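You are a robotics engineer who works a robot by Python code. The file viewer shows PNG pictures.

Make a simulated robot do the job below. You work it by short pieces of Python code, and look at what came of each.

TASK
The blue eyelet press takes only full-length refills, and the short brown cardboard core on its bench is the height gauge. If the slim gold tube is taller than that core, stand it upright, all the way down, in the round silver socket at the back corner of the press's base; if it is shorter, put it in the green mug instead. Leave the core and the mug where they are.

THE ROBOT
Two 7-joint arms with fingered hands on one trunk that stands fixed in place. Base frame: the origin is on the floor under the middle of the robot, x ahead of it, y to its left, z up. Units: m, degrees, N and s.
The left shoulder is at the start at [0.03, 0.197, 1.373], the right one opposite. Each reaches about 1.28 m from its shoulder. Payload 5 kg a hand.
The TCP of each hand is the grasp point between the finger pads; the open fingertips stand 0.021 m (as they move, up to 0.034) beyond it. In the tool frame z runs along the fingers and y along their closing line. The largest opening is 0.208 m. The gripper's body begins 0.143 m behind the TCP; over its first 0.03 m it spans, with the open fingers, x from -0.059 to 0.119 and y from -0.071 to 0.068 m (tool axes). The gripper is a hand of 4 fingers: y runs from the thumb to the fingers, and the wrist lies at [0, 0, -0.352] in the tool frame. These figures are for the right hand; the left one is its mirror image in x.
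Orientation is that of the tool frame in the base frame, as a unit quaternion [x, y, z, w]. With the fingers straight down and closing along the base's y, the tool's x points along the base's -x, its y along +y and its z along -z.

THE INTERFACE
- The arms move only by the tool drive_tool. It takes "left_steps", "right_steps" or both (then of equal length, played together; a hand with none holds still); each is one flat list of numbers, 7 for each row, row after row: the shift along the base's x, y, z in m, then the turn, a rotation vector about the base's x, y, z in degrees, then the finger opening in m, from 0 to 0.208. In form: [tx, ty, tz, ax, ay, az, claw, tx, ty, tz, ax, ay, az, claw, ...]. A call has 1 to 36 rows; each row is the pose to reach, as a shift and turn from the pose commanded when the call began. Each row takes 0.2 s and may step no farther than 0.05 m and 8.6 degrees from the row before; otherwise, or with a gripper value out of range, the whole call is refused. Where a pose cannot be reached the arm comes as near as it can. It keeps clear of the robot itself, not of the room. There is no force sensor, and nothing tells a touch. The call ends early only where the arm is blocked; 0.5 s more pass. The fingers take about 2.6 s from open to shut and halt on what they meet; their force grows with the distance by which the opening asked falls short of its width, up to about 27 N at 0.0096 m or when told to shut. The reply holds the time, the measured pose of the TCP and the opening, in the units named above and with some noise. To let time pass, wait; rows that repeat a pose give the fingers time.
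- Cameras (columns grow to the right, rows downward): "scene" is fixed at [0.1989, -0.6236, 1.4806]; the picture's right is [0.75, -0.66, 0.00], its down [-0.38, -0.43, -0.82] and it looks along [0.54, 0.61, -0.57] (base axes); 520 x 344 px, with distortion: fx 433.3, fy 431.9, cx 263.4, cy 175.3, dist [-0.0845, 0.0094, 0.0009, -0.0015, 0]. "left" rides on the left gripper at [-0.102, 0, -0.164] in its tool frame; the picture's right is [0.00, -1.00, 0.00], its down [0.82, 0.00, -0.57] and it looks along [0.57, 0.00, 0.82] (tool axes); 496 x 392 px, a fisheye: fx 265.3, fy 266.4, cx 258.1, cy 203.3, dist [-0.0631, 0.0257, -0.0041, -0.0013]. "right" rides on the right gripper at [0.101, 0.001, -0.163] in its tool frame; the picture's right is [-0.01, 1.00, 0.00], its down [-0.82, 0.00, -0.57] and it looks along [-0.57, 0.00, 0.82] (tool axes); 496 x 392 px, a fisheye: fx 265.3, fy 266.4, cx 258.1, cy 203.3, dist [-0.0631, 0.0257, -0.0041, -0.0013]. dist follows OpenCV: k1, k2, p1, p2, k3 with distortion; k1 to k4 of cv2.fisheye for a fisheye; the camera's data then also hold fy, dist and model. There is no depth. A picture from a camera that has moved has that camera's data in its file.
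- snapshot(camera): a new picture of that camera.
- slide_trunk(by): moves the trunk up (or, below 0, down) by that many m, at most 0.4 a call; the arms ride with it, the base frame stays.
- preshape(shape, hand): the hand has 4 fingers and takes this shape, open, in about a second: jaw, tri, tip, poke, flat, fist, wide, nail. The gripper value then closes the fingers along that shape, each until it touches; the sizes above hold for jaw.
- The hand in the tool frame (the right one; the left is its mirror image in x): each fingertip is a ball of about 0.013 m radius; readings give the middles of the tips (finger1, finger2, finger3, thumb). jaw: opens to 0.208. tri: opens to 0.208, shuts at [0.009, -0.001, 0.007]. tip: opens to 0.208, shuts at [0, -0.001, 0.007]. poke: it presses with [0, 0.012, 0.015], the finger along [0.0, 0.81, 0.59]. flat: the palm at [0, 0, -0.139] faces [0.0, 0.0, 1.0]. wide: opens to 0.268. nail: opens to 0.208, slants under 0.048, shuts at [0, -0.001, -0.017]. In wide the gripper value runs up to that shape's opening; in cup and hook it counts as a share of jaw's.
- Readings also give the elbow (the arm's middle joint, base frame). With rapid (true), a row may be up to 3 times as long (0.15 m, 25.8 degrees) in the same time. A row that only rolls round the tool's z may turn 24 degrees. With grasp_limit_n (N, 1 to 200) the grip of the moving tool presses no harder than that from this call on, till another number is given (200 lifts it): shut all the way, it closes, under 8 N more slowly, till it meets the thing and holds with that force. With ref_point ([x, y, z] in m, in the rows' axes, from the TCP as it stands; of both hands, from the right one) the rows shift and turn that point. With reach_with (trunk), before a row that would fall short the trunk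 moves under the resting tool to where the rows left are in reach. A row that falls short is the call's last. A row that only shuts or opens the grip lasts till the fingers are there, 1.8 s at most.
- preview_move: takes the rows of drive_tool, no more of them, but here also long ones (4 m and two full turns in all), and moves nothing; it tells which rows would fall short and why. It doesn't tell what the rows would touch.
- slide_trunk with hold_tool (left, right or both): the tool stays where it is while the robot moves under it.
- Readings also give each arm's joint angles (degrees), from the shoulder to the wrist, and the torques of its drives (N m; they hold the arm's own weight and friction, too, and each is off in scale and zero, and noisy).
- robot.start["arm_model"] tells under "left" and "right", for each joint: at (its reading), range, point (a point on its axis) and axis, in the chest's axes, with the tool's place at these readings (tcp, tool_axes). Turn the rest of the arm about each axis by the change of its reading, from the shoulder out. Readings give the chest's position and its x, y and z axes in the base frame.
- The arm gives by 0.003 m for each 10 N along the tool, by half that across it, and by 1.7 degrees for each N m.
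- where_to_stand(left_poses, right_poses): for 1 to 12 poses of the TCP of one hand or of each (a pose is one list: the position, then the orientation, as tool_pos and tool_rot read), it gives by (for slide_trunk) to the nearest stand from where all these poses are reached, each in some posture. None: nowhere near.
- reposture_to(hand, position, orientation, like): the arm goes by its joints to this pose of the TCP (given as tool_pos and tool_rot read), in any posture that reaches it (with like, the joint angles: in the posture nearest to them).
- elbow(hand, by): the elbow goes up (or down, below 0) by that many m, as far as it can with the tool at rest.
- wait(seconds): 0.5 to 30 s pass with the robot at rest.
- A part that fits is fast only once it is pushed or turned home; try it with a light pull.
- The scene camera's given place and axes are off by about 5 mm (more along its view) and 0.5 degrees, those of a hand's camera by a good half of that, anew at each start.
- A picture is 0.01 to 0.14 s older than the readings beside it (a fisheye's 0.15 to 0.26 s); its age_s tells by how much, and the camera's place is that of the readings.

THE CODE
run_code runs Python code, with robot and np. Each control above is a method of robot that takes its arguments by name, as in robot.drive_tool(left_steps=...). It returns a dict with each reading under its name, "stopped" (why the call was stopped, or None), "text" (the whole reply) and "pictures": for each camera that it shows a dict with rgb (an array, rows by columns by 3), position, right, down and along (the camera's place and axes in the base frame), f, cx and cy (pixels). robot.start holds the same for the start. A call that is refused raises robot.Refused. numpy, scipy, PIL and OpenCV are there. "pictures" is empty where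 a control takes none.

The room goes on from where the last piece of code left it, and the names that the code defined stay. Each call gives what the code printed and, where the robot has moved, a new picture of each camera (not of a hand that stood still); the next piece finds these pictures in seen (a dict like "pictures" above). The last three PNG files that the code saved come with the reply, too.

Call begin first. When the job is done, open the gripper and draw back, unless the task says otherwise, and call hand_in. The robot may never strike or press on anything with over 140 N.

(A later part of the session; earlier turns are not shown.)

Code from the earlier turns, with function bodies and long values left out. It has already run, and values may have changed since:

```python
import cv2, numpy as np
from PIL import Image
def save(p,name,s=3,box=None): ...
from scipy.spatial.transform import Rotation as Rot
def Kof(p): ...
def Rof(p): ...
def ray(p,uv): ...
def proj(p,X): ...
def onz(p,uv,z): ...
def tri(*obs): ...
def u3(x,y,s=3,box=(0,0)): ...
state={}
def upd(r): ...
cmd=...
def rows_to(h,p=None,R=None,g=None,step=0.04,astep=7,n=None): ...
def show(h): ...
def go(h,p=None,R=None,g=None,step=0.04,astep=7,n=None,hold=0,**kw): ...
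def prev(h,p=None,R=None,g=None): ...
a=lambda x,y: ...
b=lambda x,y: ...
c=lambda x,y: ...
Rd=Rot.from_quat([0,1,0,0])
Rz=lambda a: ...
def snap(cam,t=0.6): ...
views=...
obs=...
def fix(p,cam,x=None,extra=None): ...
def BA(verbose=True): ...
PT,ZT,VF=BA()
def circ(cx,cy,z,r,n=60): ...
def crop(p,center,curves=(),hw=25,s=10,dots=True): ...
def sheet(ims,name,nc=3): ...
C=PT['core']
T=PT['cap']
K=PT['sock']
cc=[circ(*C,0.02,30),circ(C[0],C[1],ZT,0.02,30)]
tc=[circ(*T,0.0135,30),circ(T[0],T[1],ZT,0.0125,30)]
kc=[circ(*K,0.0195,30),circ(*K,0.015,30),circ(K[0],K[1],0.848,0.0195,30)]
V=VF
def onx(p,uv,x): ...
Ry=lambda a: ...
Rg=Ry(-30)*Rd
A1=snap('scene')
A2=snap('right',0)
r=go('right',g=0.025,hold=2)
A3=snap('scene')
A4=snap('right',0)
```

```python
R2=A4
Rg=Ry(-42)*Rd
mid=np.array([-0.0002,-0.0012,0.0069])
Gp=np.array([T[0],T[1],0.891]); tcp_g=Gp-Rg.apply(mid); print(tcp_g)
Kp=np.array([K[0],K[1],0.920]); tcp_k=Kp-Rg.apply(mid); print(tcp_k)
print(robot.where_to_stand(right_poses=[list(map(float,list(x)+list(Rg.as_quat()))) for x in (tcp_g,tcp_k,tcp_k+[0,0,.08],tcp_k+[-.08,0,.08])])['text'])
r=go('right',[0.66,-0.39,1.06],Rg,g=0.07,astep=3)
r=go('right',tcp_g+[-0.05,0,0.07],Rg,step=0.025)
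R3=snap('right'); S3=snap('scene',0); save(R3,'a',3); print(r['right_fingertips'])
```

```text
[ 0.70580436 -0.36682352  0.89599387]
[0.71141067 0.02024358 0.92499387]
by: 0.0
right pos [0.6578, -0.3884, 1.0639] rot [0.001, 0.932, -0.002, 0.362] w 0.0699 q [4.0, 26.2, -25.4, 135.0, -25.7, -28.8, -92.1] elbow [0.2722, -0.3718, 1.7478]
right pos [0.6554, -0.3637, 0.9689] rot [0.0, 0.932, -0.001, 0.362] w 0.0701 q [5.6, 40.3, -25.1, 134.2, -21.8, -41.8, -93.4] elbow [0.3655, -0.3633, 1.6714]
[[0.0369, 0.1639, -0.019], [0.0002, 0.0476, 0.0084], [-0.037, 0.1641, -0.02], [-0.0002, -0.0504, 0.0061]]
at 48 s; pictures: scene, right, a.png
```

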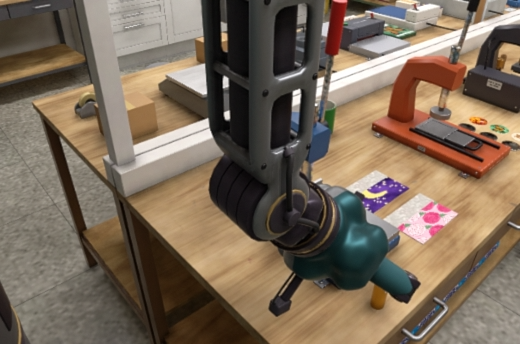

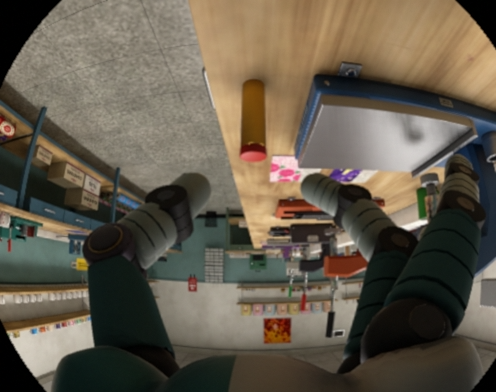

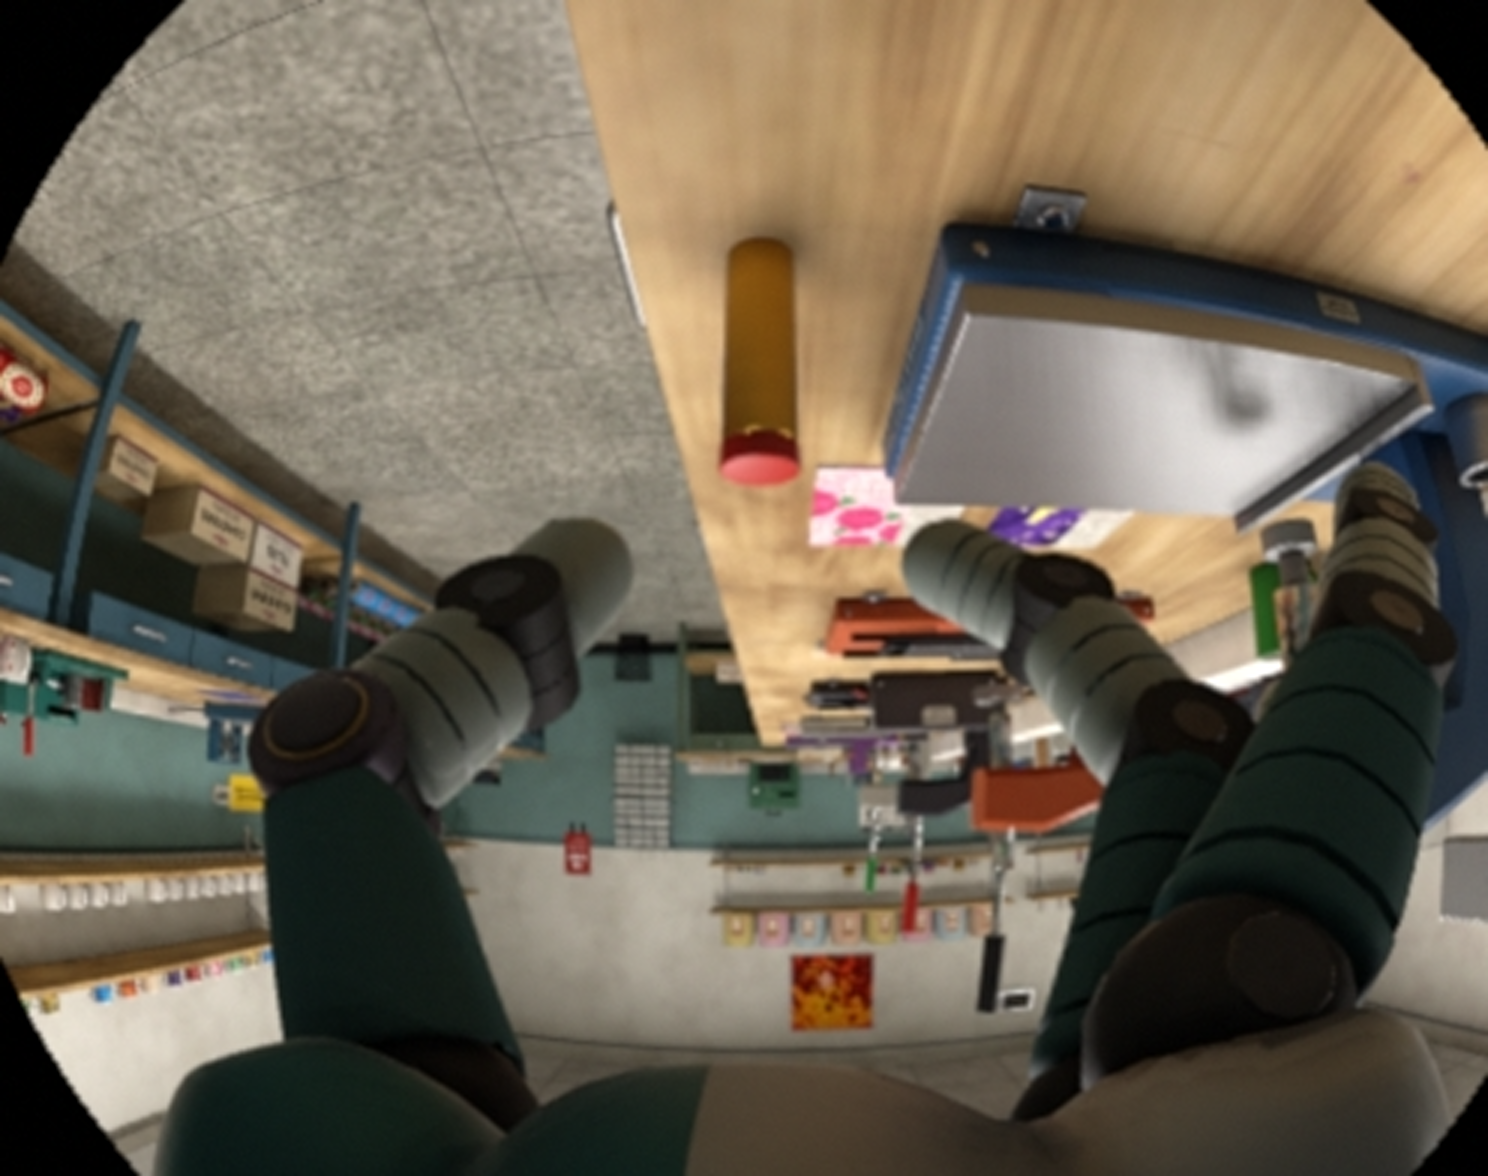

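```python
R3f=fix(R3,'right')
def tips(h): 
    return np.array(state[h+'_tool_pos'])+Rot.from_quat(state[h+'_tool_rot']).apply(np.array(state[h+'_fingertips']))
def ball(p,Cc,r=0.013,n=24):
    d=Cc-p['position'];d/=np.linalg.norm(d);e=np.cross(d,[0,0,1.]);e/=np.linalg.norm(e);f=np.cross(d,e)
    t=np.linspace(0,2*np.pi,n); return Cc+r*(np.outer(np.cos(t),e)+np.outer(np.sin(t),f))
tp=tips('right')
R2f=fix(R2,'right')
sheet([crop(R3f,T-[0,0,.03],tc+[ball(R3f,tp[1]),ball(R3f,tp[3])],hw=85,s=6),crop(R2f,T-[0,0,.04],tc,hw=40,s=12)],'a',2)
save(R2,'b',3)
```

```text
at 48 s; pictures: b.png
```

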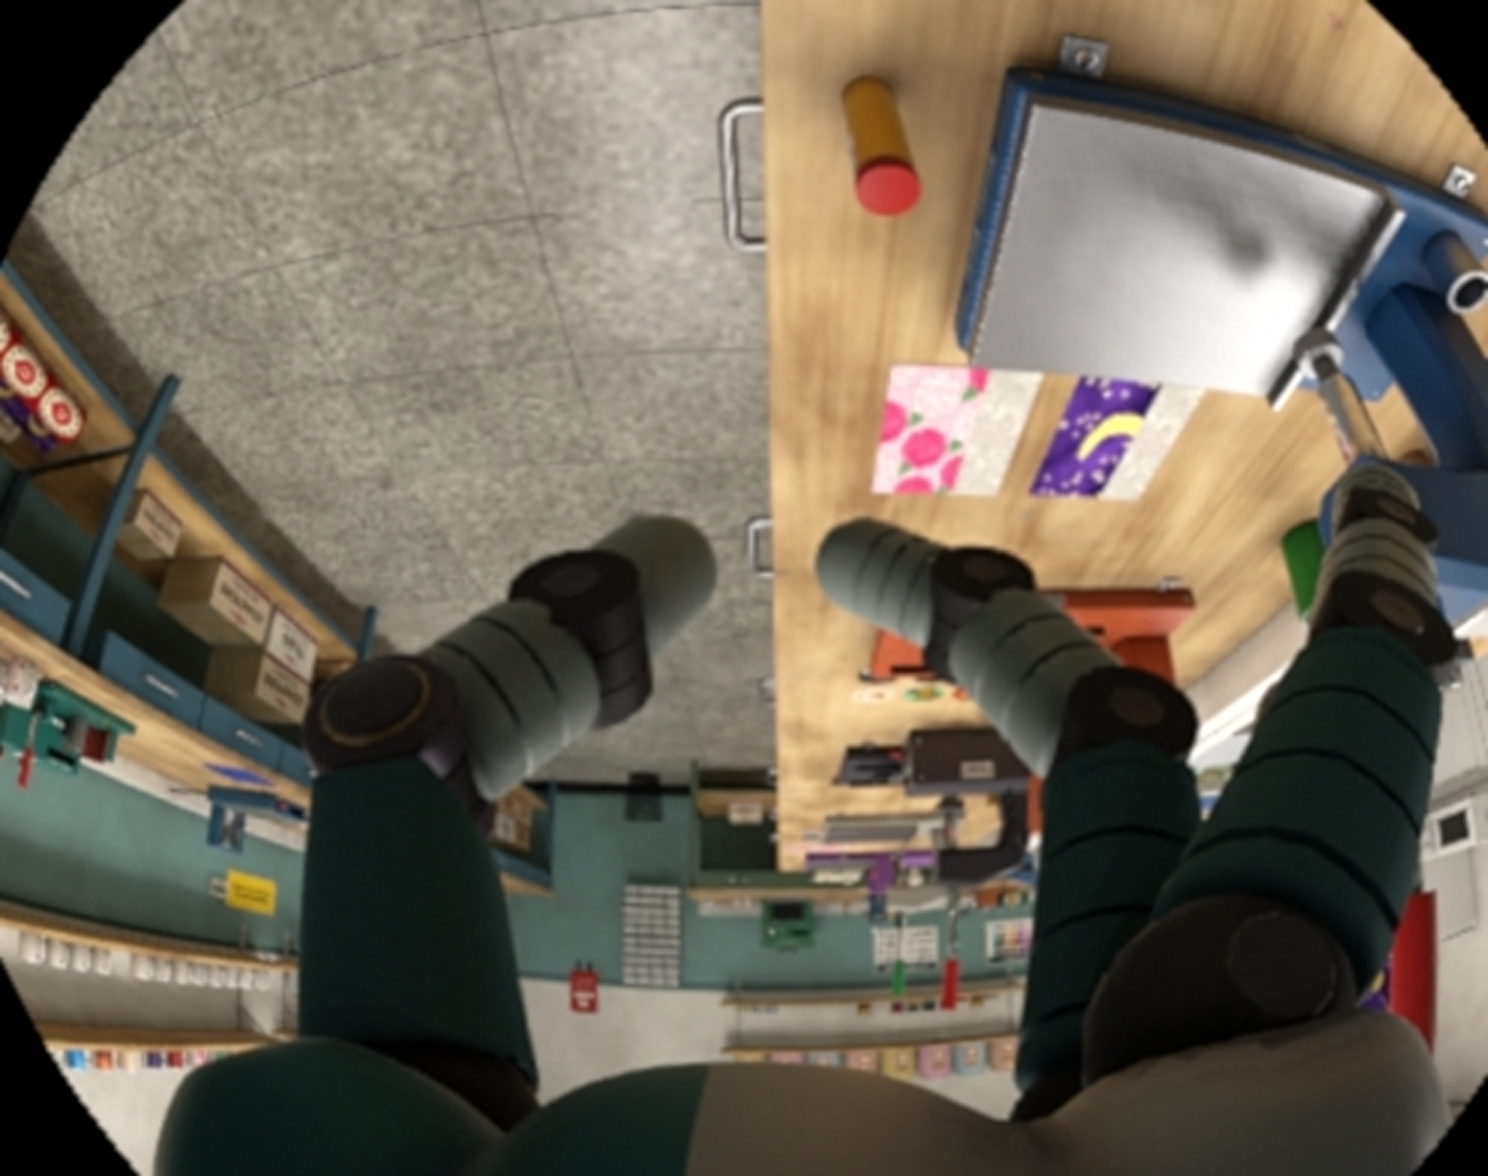

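View /workdir/runs/start0/a.png

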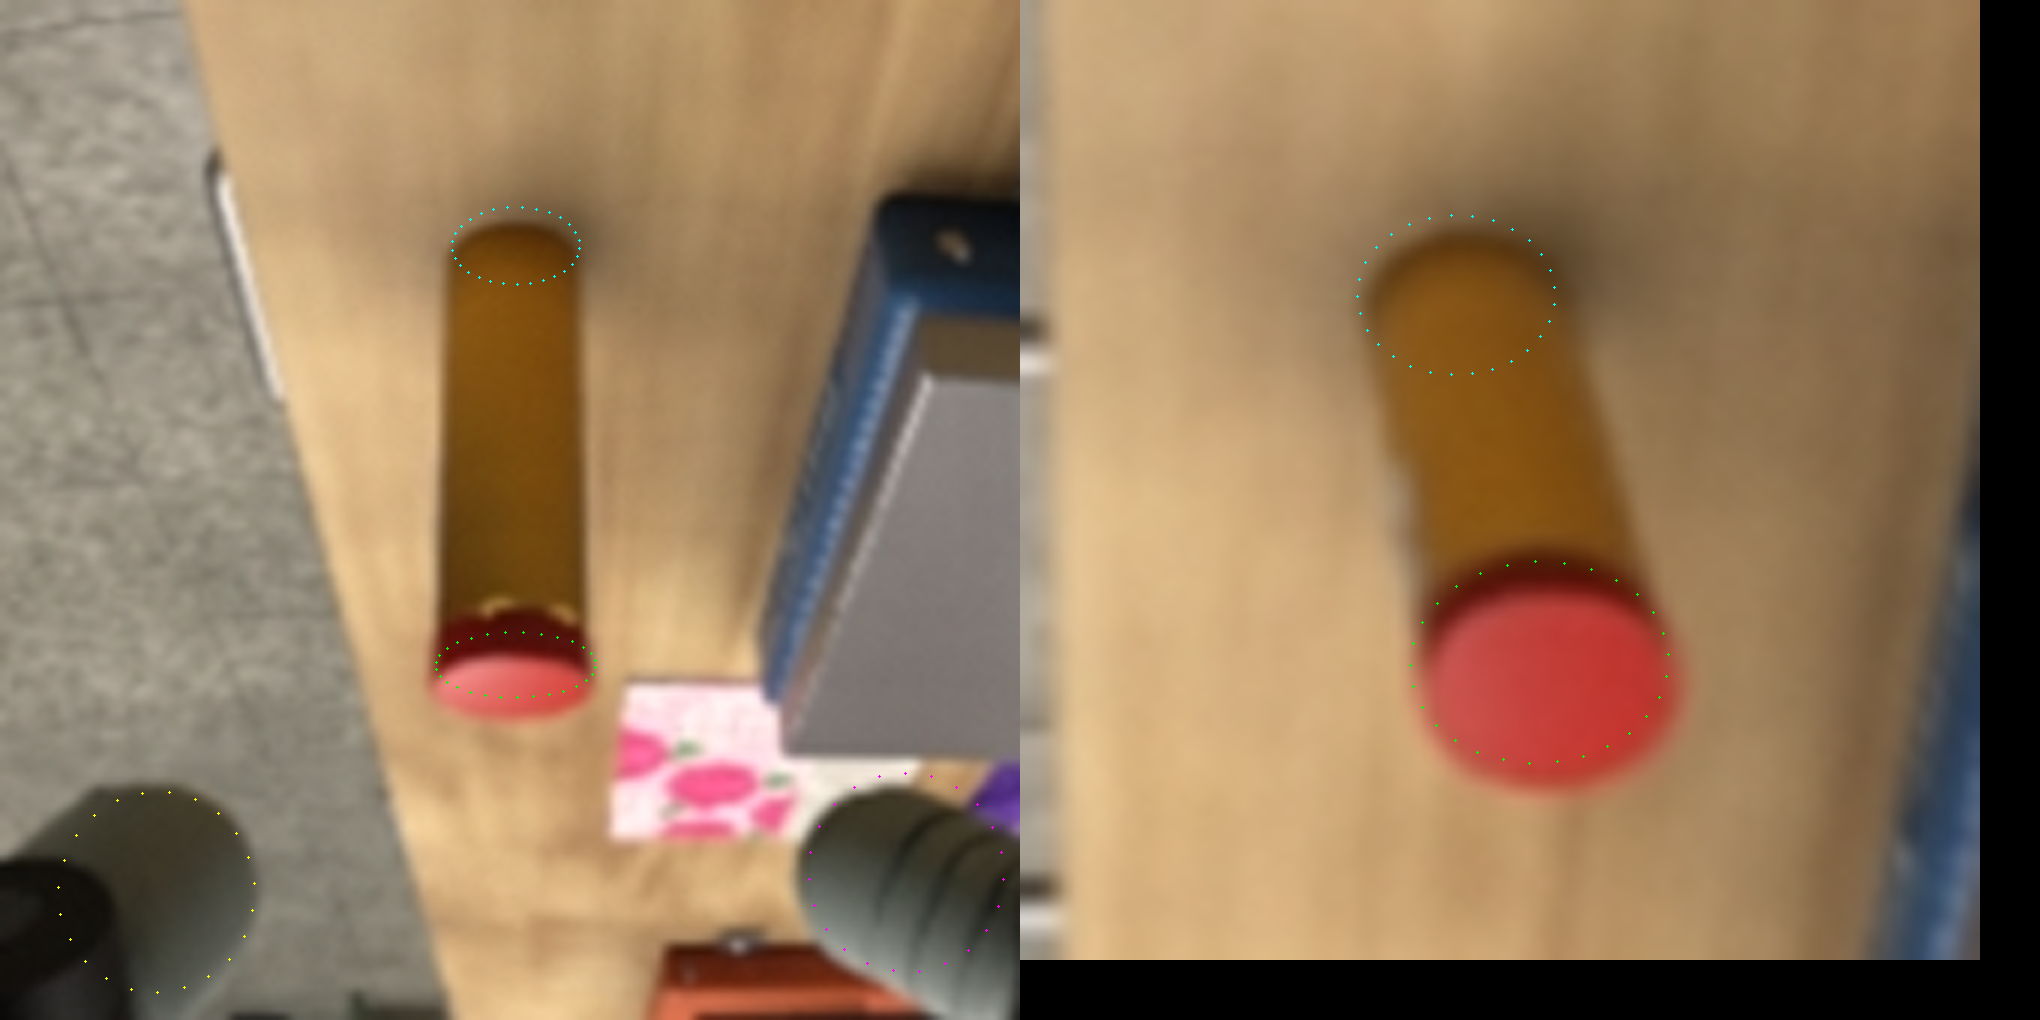

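```python
views.update(R2=(R2,'right'),R3=(R3,'right'))
obs['cap'].update(R2=u3(888,189),R3=u3(760,468))
obs['t_mark'].update(R2=u3(1338,20),R3=u3(1413,177))
obs['br1'].update(R2=u3(1083,57),R3=u3(1050,211))
obs['br2'].update(R2=u3(1459,181))
obs['sock'].update(R2=u3(1469,292))
obs['t_pink1'].update(R2=u3(891,365),R3=u3(817,466))
obs['t_pink2'].update(R2=u3(872,493),R3=u3(809,546))
obs['t_pink3'].update(R2=u3(996,496))
obs['t_purp1'].update(R2=u3(1029,496))
obs['t_purp2'].update(R2=u3(1139,500))
PT,ZT,VF=BA()
T=PT['cap'];K=PT['sock']
tc=[circ(*T,0.014,30),circ(T[0],T[1],ZT,0.0125,30)]
R3f=VF['R3']
sheet([crop(R3f,T-[0,0,.02],tc+[ball(R3f,tp[1]),ball(R3f,tp[3])],hw=85,s=5),crop(VF['R2'],T-[0,0,.04],tc,hw=40,s=10)],'c',2)
```

```text
scene [-0.  -3.5 -0.3] [ 0.28 -0.12 -0.16]
left [ 4.1  5.5 -6.7] [ 0.33  0.07 -0.04]
right [ 1.6  0.2 -7.6] [0.21 0.04 0.31]
table 0.8231696371337904 rms 0.30973646620450346
sock [0.7161 0.0191 0.8902]
core [0.9784 0.2139 0.8817]
mug [1.1305 0.1655 0.9115]
cap [ 0.7102 -0.3674  0.9154]
t_corner [ 0.5038 -0.42    0.8232]
t_mark [ 0.6032 -0.1186  0.823 ]
t_mark2 [0.6788 0.1613 0.8229]
screw [0.6941 0.0559 0.8526]
screw2 [0.8675 0.0558 0.8516]
br1 [ 0.6699 -0.261   0.8258]
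br2 [0.6695 0.0291 0.826 ]
t_pink1 [ 0.9217 -0.3361  0.8231]
t_pink2 [ 1.0802 -0.3352  0.8232]
t_pink3 [ 1.0811 -0.2256  0.8233]
t_purp1 [ 1.0804 -0.1953  0.8233]
t_purp2 [ 1.0808 -0.086   0.8233]
t_purp3 [ 0.9215 -0.0865  0.8233]
lever [ 0.8318 -0.1079  1.3108]
railc [0.5027 0.2506 0.8944]
{('br2', 'L0'): array([ 0.2, -1.2])}
at 48 s; pictures: c.png
```

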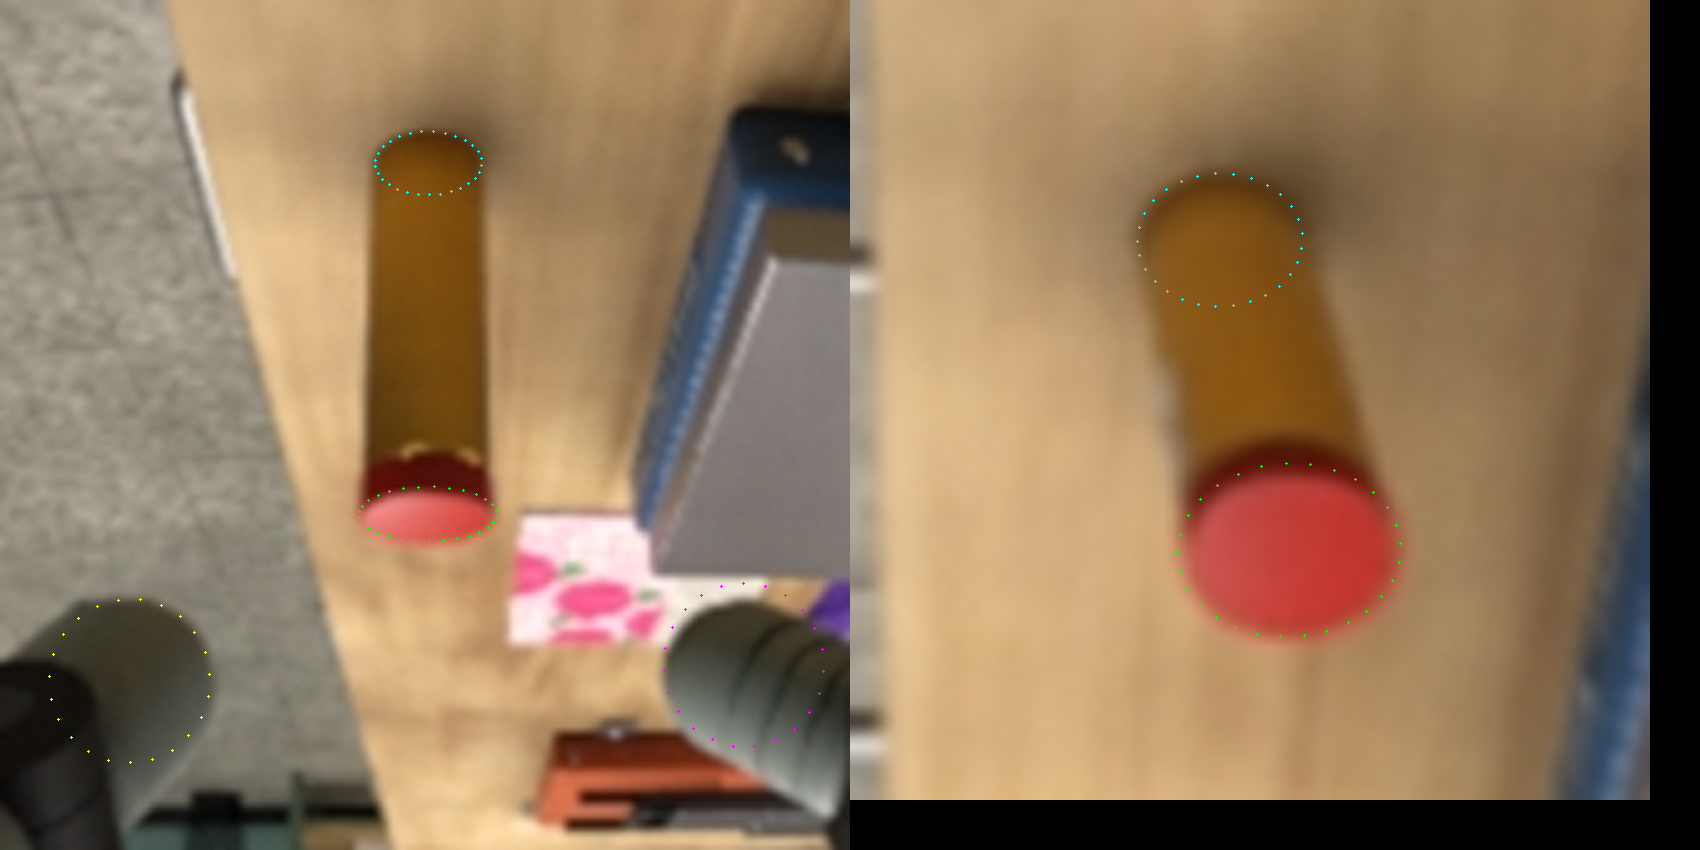

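```python
def sync(h):
    cmd[h].update(p=np.array(state[h+'_tool_pos']),R=Rot.from_quat(state[h+'_tool_rot']))
def meas(h,n=3):
    ps=[];qs=[]
    for i in range(n):
        r=upd(robot.wait(seconds=0.5)); ps.append(r[h+'_tool_pos']); qs.append(r[h+'_tool_rot'])
    return np.mean(ps,0),Rot.from_quat(qs).mean()
def msync(h):
    p,R=meas(h,2); cmd[h].update(p=p,R=R)
Gp=np.array([T[0],T[1],0.895]); tcp_g=Gp-Rg.apply(mid); print(tcp_g)
msync('right')
r=go('right',tcp_g+[-0.025,0,0.025],Rg,step=0.015)
r=go('right',tcp_g,Rg,step=0.01)
print(meas('right'))
R4=snap('right',0);S4=snap('scene',0);L6=snap('left',0)
tp=tips('right');print(tp,(tp[1]+tp[3])/2)
def trio(Rp,Sp,Lp,center,curves,name,bl=True):
    ims=[]
    for p,cam,hw,s in((Rp,'right',100,4),(Sp,'scene',40,10),(Lp,'left',40,10)):
        if p is None: continue
        f=fix(p,cam); ims.append(crop(f,center,list(curves)+([ball(f,tp[1]),ball(f,tp[3])] if bl else []),hw=hw,s=s))
    sheet(ims,name,2)
trio(R4,S4,L6,Gp-[0,0,.02],tc,'d')
```

```text
[ 0.70540492 -0.36624453  0.89999387]
right pos [0.6791, -0.3678, 0.9231] rot [0.004, 0.934, -0.001, 0.358] w 0.0701 q [7.1, 46.8, -24.0, 128.6, -21.0, -42.7, -92.0] elbow [0.4012, -0.3602, 1.6312]
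right pos [0.7034, -0.3685, 0.8977] rot [0.004, 0.934, -0.001, 0.358] w 0.0701 q [7.7, 50.4, -23.2, 124.1, -20.6, -41.8, -91.1] elbow [0.4185, -0.3562, 1.607]
(array([ 0.70366667, -0.36813333,  0.8977    ]), Rotation.from_matrix(array([[-7.43789791e-01,  6.31665217e-03,  6.68383757e-01],
                            [ 4.88541073e-03,  9.99980011e-01, -4.01387265e-03],
                            [-6.68395750e-01,  2.79851679e-04, -7.43805783e-01]])))
[[ 0.66459016 -0.20404674  0.88721437]
 [ 0.70946634 -0.32063369  0.89133167]
 [ 0.71888911 -0.20420376  0.93735268]
 [ 0.70760754 -0.41862445  0.89328236]] [ 0.70853694 -0.36962907  0.89230702]
at 53 s; pictures: scene, right, d.png
```

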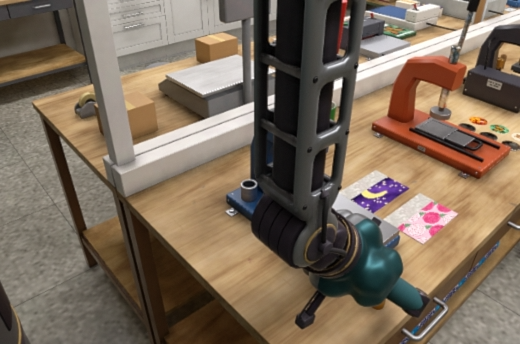

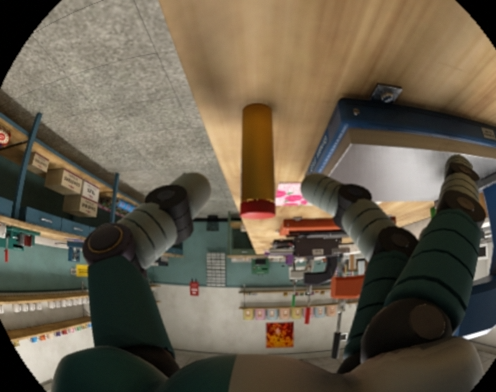

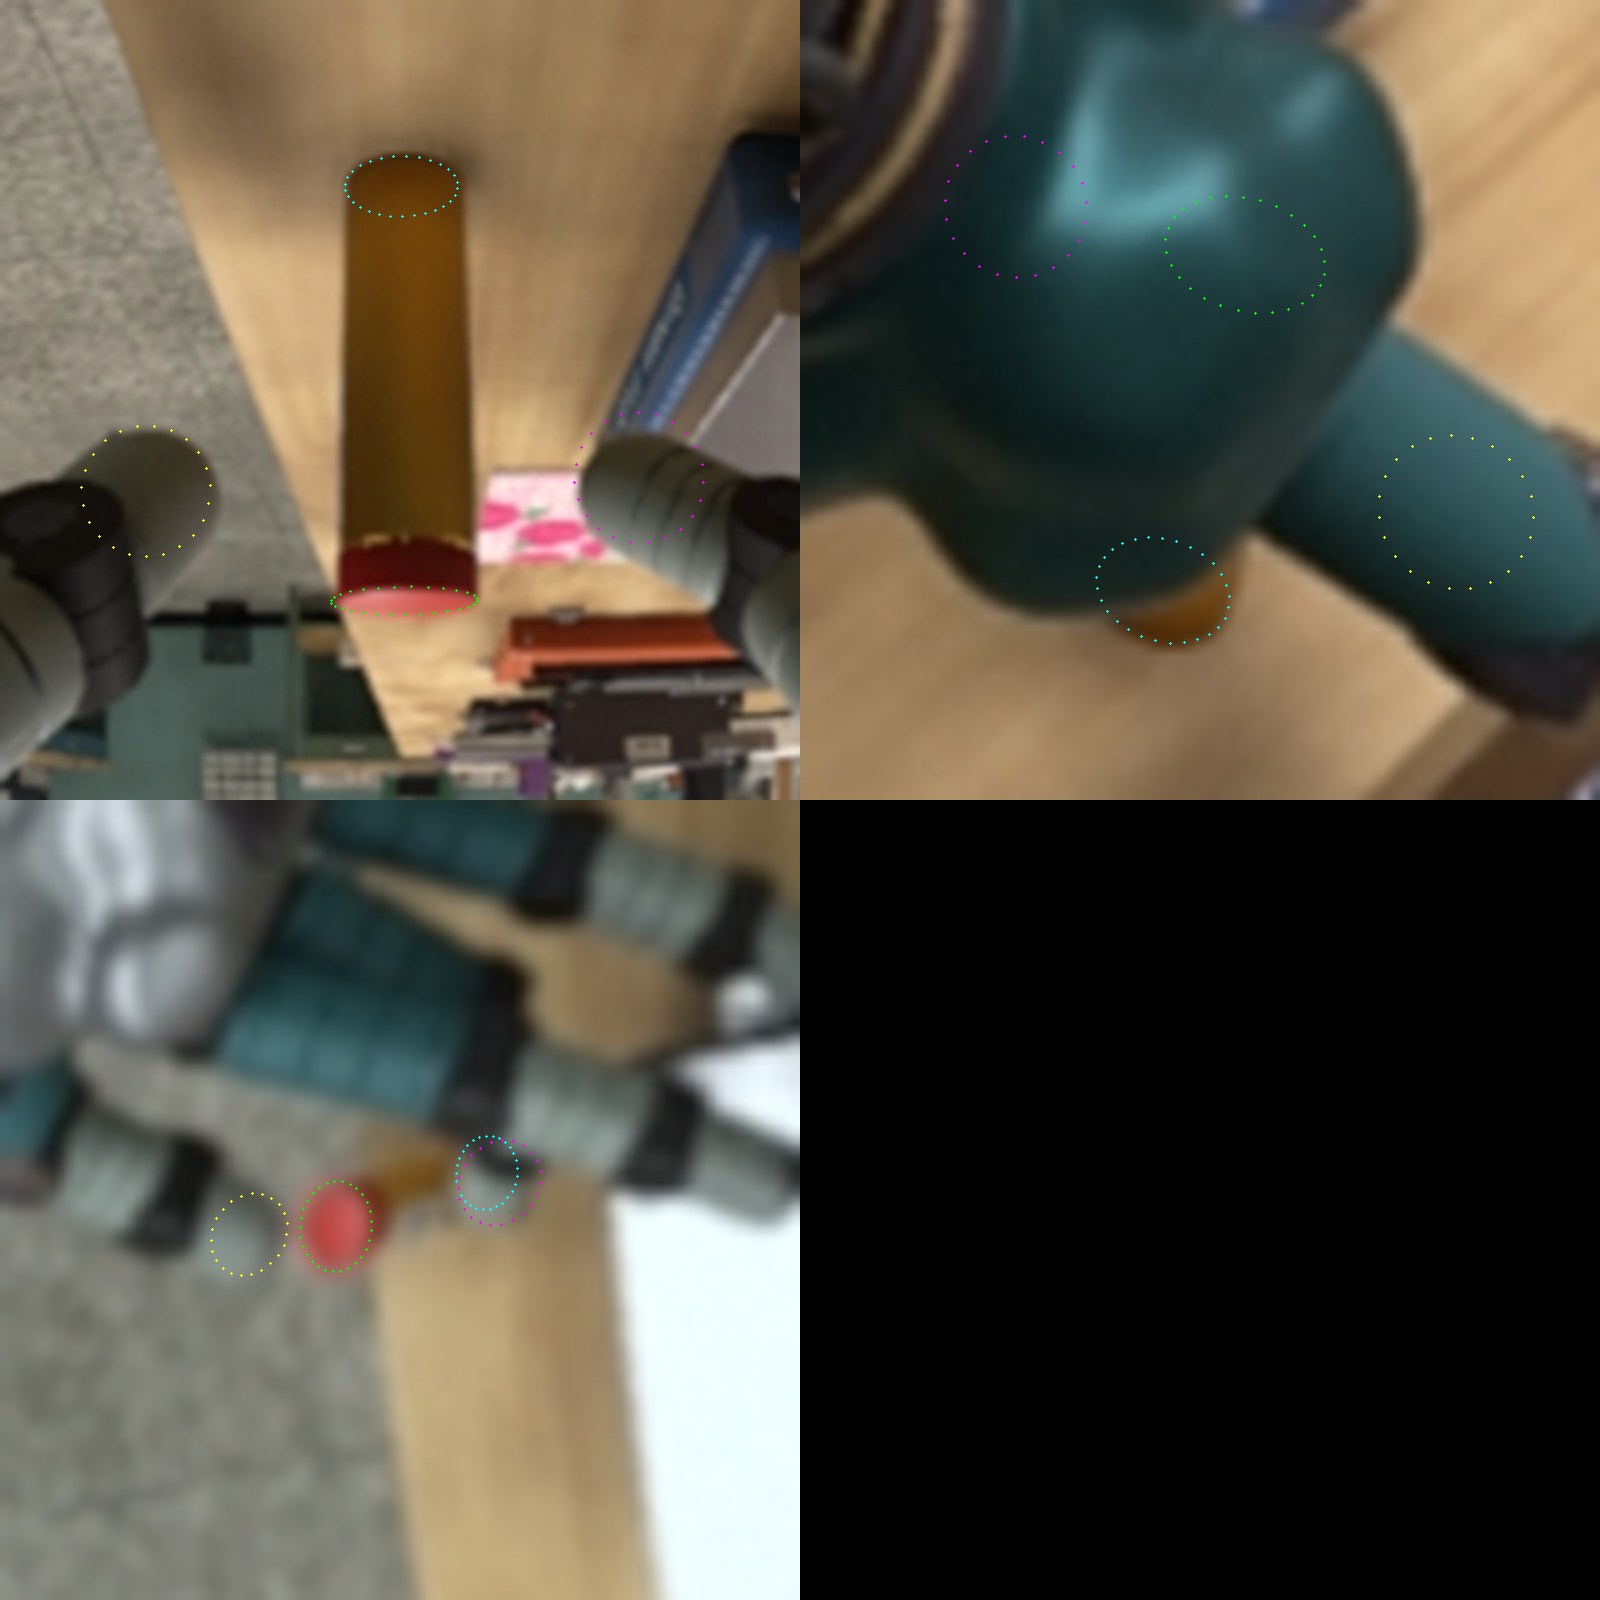

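```python
def nudge(h,d,g=None,rv=(0,0,0),n=1,hold=0,**kw):
    d=np.array(d,float)
    return go(h,cmd[h]['p']+d,Rot.from_rotvec(rv,degrees=True)*cmd[h]['R'],g,n=n,hold=hold,**kw)
r=nudge('right',[0.0017,0.0024,0.002],g=0.04,hold=3)
p,R=meas('right'); print(p,R.as_quat())
tp=p+R.apply(np.array(state['right_fingertips']));print(tp,(tp[1]+tp[3])/2,T)
R5=snap('right',0);L7=snap('left',0)
trio(R5,None,L7,Gp-[0,0,.02],tc,'e')
```

```text
right pos [0.7051, -0.3653, 0.9013] rot [0.003, 0.934, -0.001, 0.358] w 0.039 q [7.2, 50.4, -23.2, 124.1, -20.2, -41.6, -91.1] elbow [0.4175, -0.3553, 1.6058]
[ 0.7051 -0.3653  0.9013] [ 0.00299921  0.93375259 -0.00099974  0.35790517]
[[ 0.66465679 -0.20043834  0.89095682]
 [ 0.7104929  -0.33333169  0.89508361]
 [ 0.72007415 -0.20120239  0.94089341]
 [ 0.70875554 -0.40032258  0.89697613]] [ 0.70962422 -0.36682713  0.89602987] [ 0.71017055 -0.36744453  0.91540101]
at 55 s; pictures: scene, right, e.png
```

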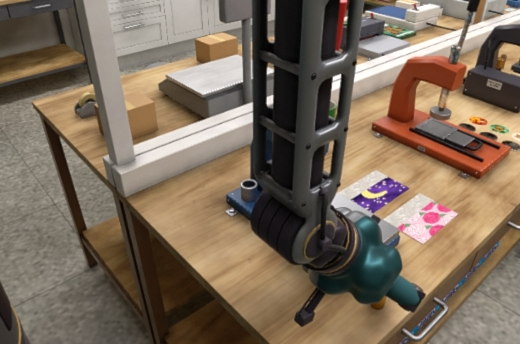

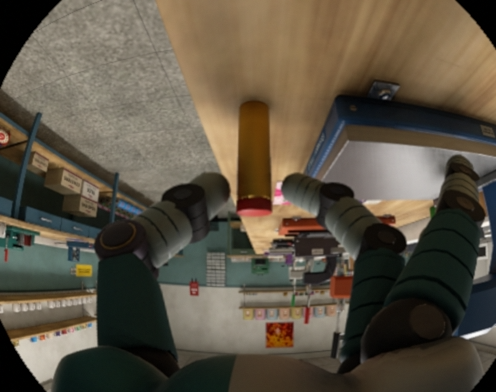

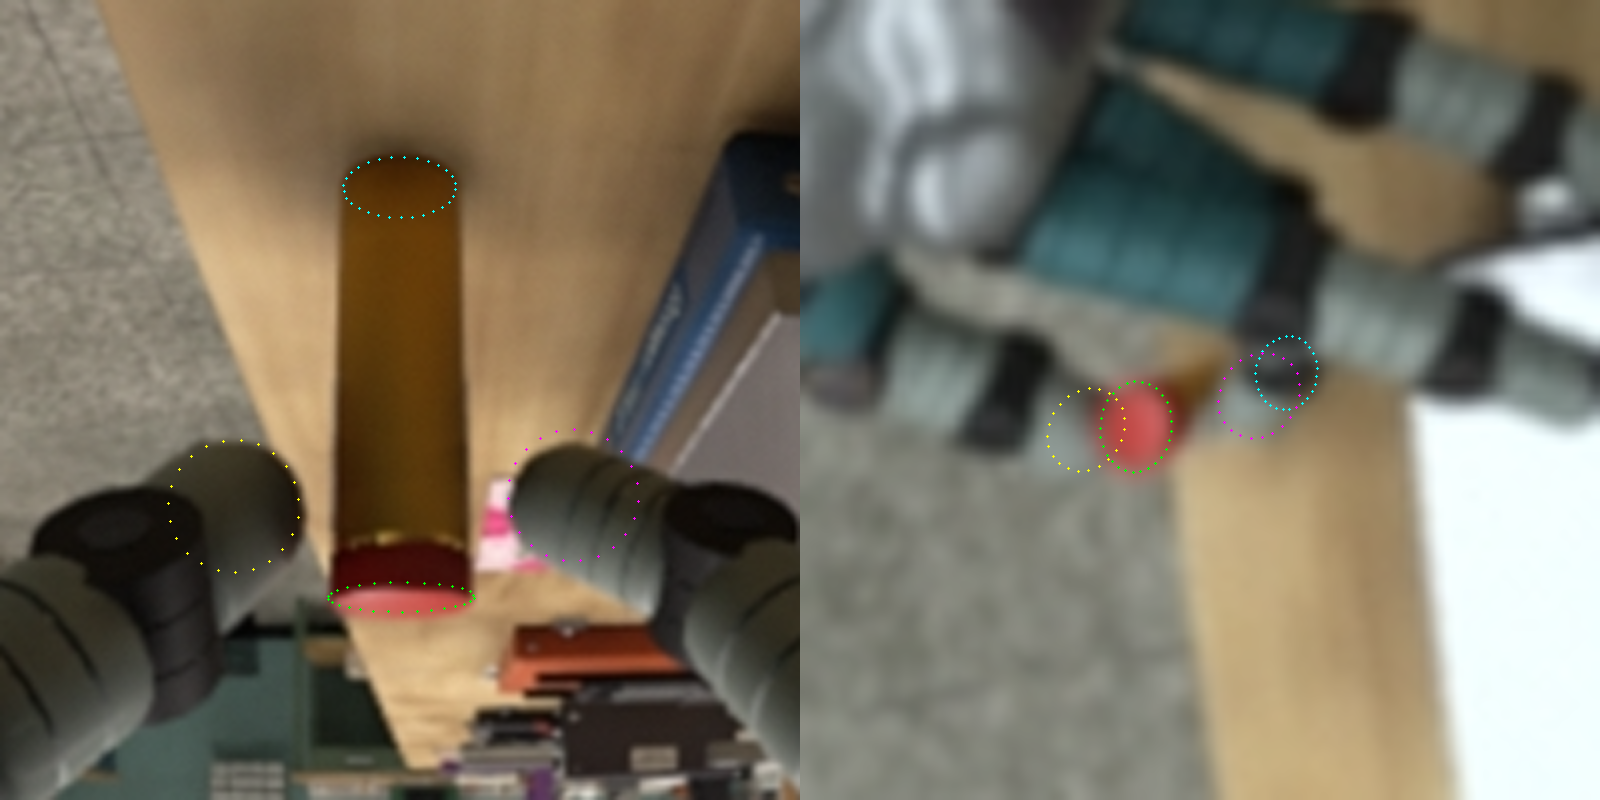

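```python
r=nudge('right',[0.0004,-0.001,-0.0005],hold=1)
r=go('right',g=0.0,hold=3,grasp_limit_n=7)
p,R=meas('right'); print(p,R.as_quat(),state['right_grip_width'],state['right_fingertips'])
tp=p+R.apply(np.array(state['right_fingertips']));print((tp[1]+tp[3])/2,T)
R6=snap('right',0);L8=snap('left',0)
trio(R6,None,L8,Gp-[0,0,.02],tc,'f')
```

```text
right pos [0.7062, -0.3672, 0.9009] rot [0.003, 0.934, -0.001, 0.358] w 0.04 q [7.3, 50.4, -23.2, 123.9, -20.3, -41.4, -91.0] elbow [0.4175, -0.3553, 1.6058]
right pos [0.7053, -0.3666, 0.9012] rot [0.002, 0.934, 0.001, 0.359] w 0.0236 q [7.4, 50.3, -23.1, 123.9, -20.6, -41.3, -90.9] elbow [0.4177, -0.3544, 1.6101]
[ 0.70543333 -0.36653333  0.9013    ] [-0.00333315 -0.93460277 -0.00499966 -0.35564247] 0.0236 [[0.0367, 0.1293, 0.0038], [0.0, 0.0239, 0.0079], [-0.0373, 0.1244, 0.0064], [0.0001, -0.0276, 0.0043]]
[ 0.70944633 -0.36834017  0.89668847] [ 0.71017055 -0.36744453  0.91540101]
at 60 s; pictures: scene, right, f.png
```

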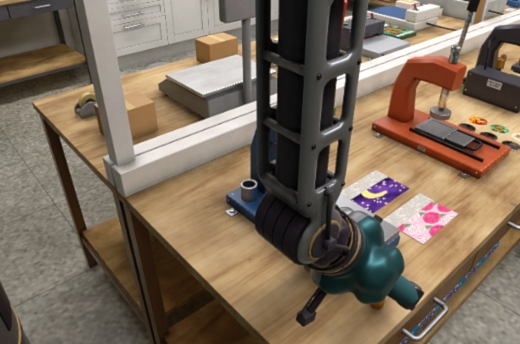

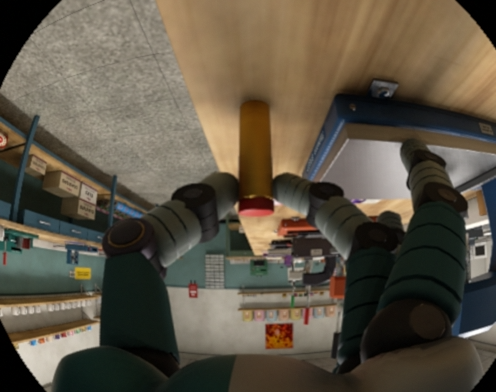

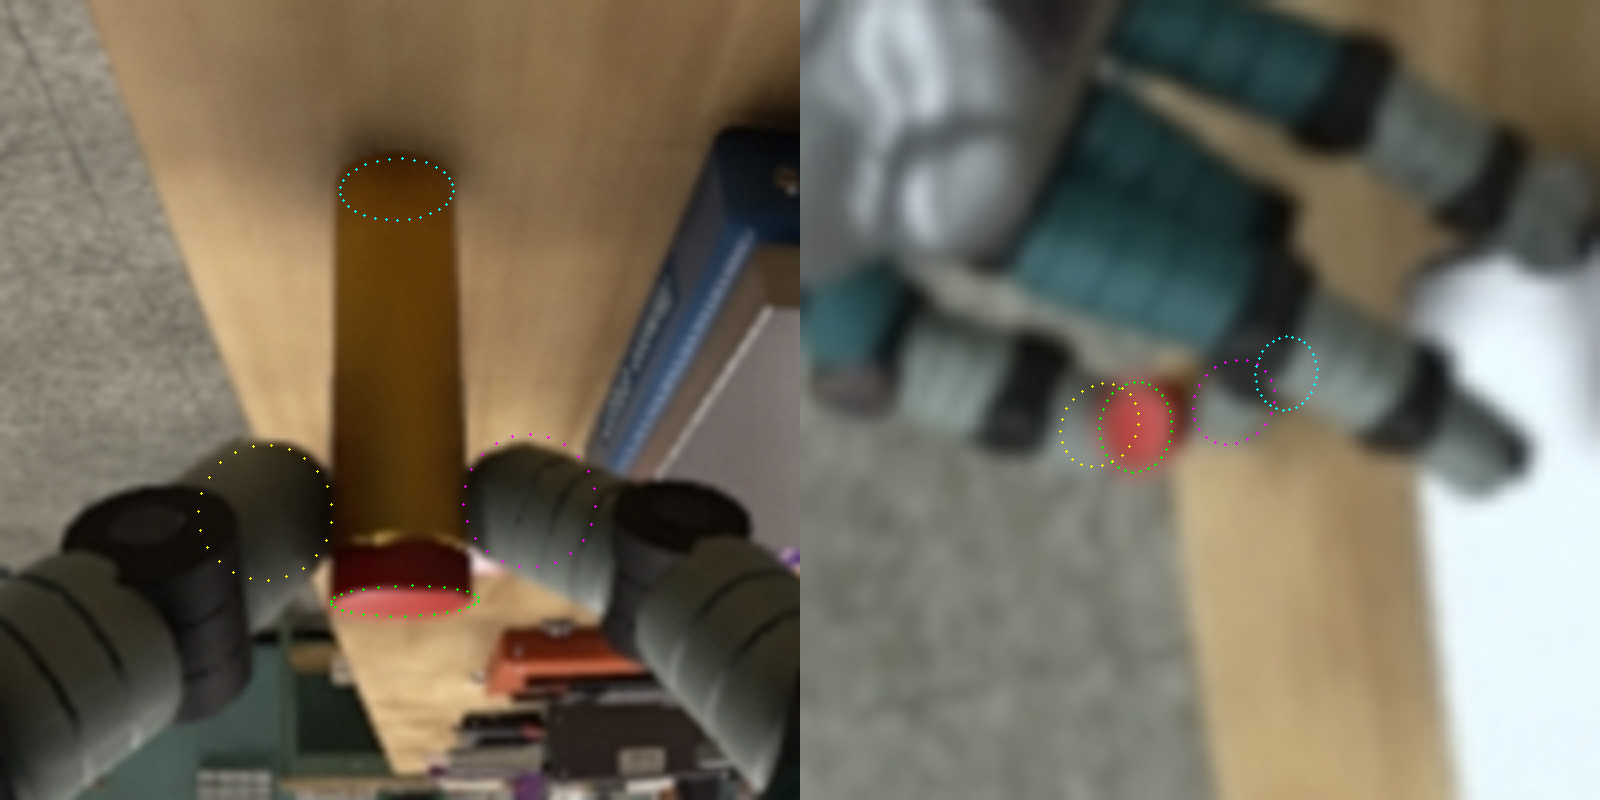

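```python
r=nudge('right',[0,0,0.03],n=5)
p,R=meas('right'); print(p,R.as_quat(),state['right_grip_width'],state['right_fingertips'])
tp=p+R.apply(np.array(state['right_fingertips']));m=(tp[1]+tp[3])/2;print(m)
R7=snap('right',0);L9=snap('left',0);S7=snap('scene',0)
def tube(m,ax=(0,0,1),up=0.0195,L=0.092):
    ax=np.array(ax,float);ax/=np.linalg.norm(ax);e=np.cross(ax,[0,1,0.]);e/=np.linalg.norm(e);f=np.cross(ax,e);t=np.linspace(0,2*np.pi,30)
    ring=np.outer(np.cos(t),e)+np.outer(np.sin(t),f)
    return [m+up*ax+0.0138*ring,m+(up-L)*ax+0.0127*ring]
trio(R7,S7,L9,m-[0,0,.02],tube(m),'g')
```

```text
right pos [0.7068, -0.366, 0.9305] rot [0.002, 0.934, -0.002, 0.357] w 0.0236 q [5.8, 46.6, -23.7, 125.4, -20.6, -38.7, -90.9] elbow [0.3991, -0.3529, 1.6343]
[ 0.70686667 -0.3661      0.93056667] [ 0.00099974  0.93375632 -0.00099974  0.3579066 ] 0.0236 [[0.0364, 0.1253, 0.0051], [0.0, 0.0239, 0.0079], [-0.0373, 0.1244, 0.0064], [0.0001, -0.0276, 0.0043]]
[ 0.7109019  -0.36796569  0.92599817]
at 63 s; pictures: scene, right, g.png
```

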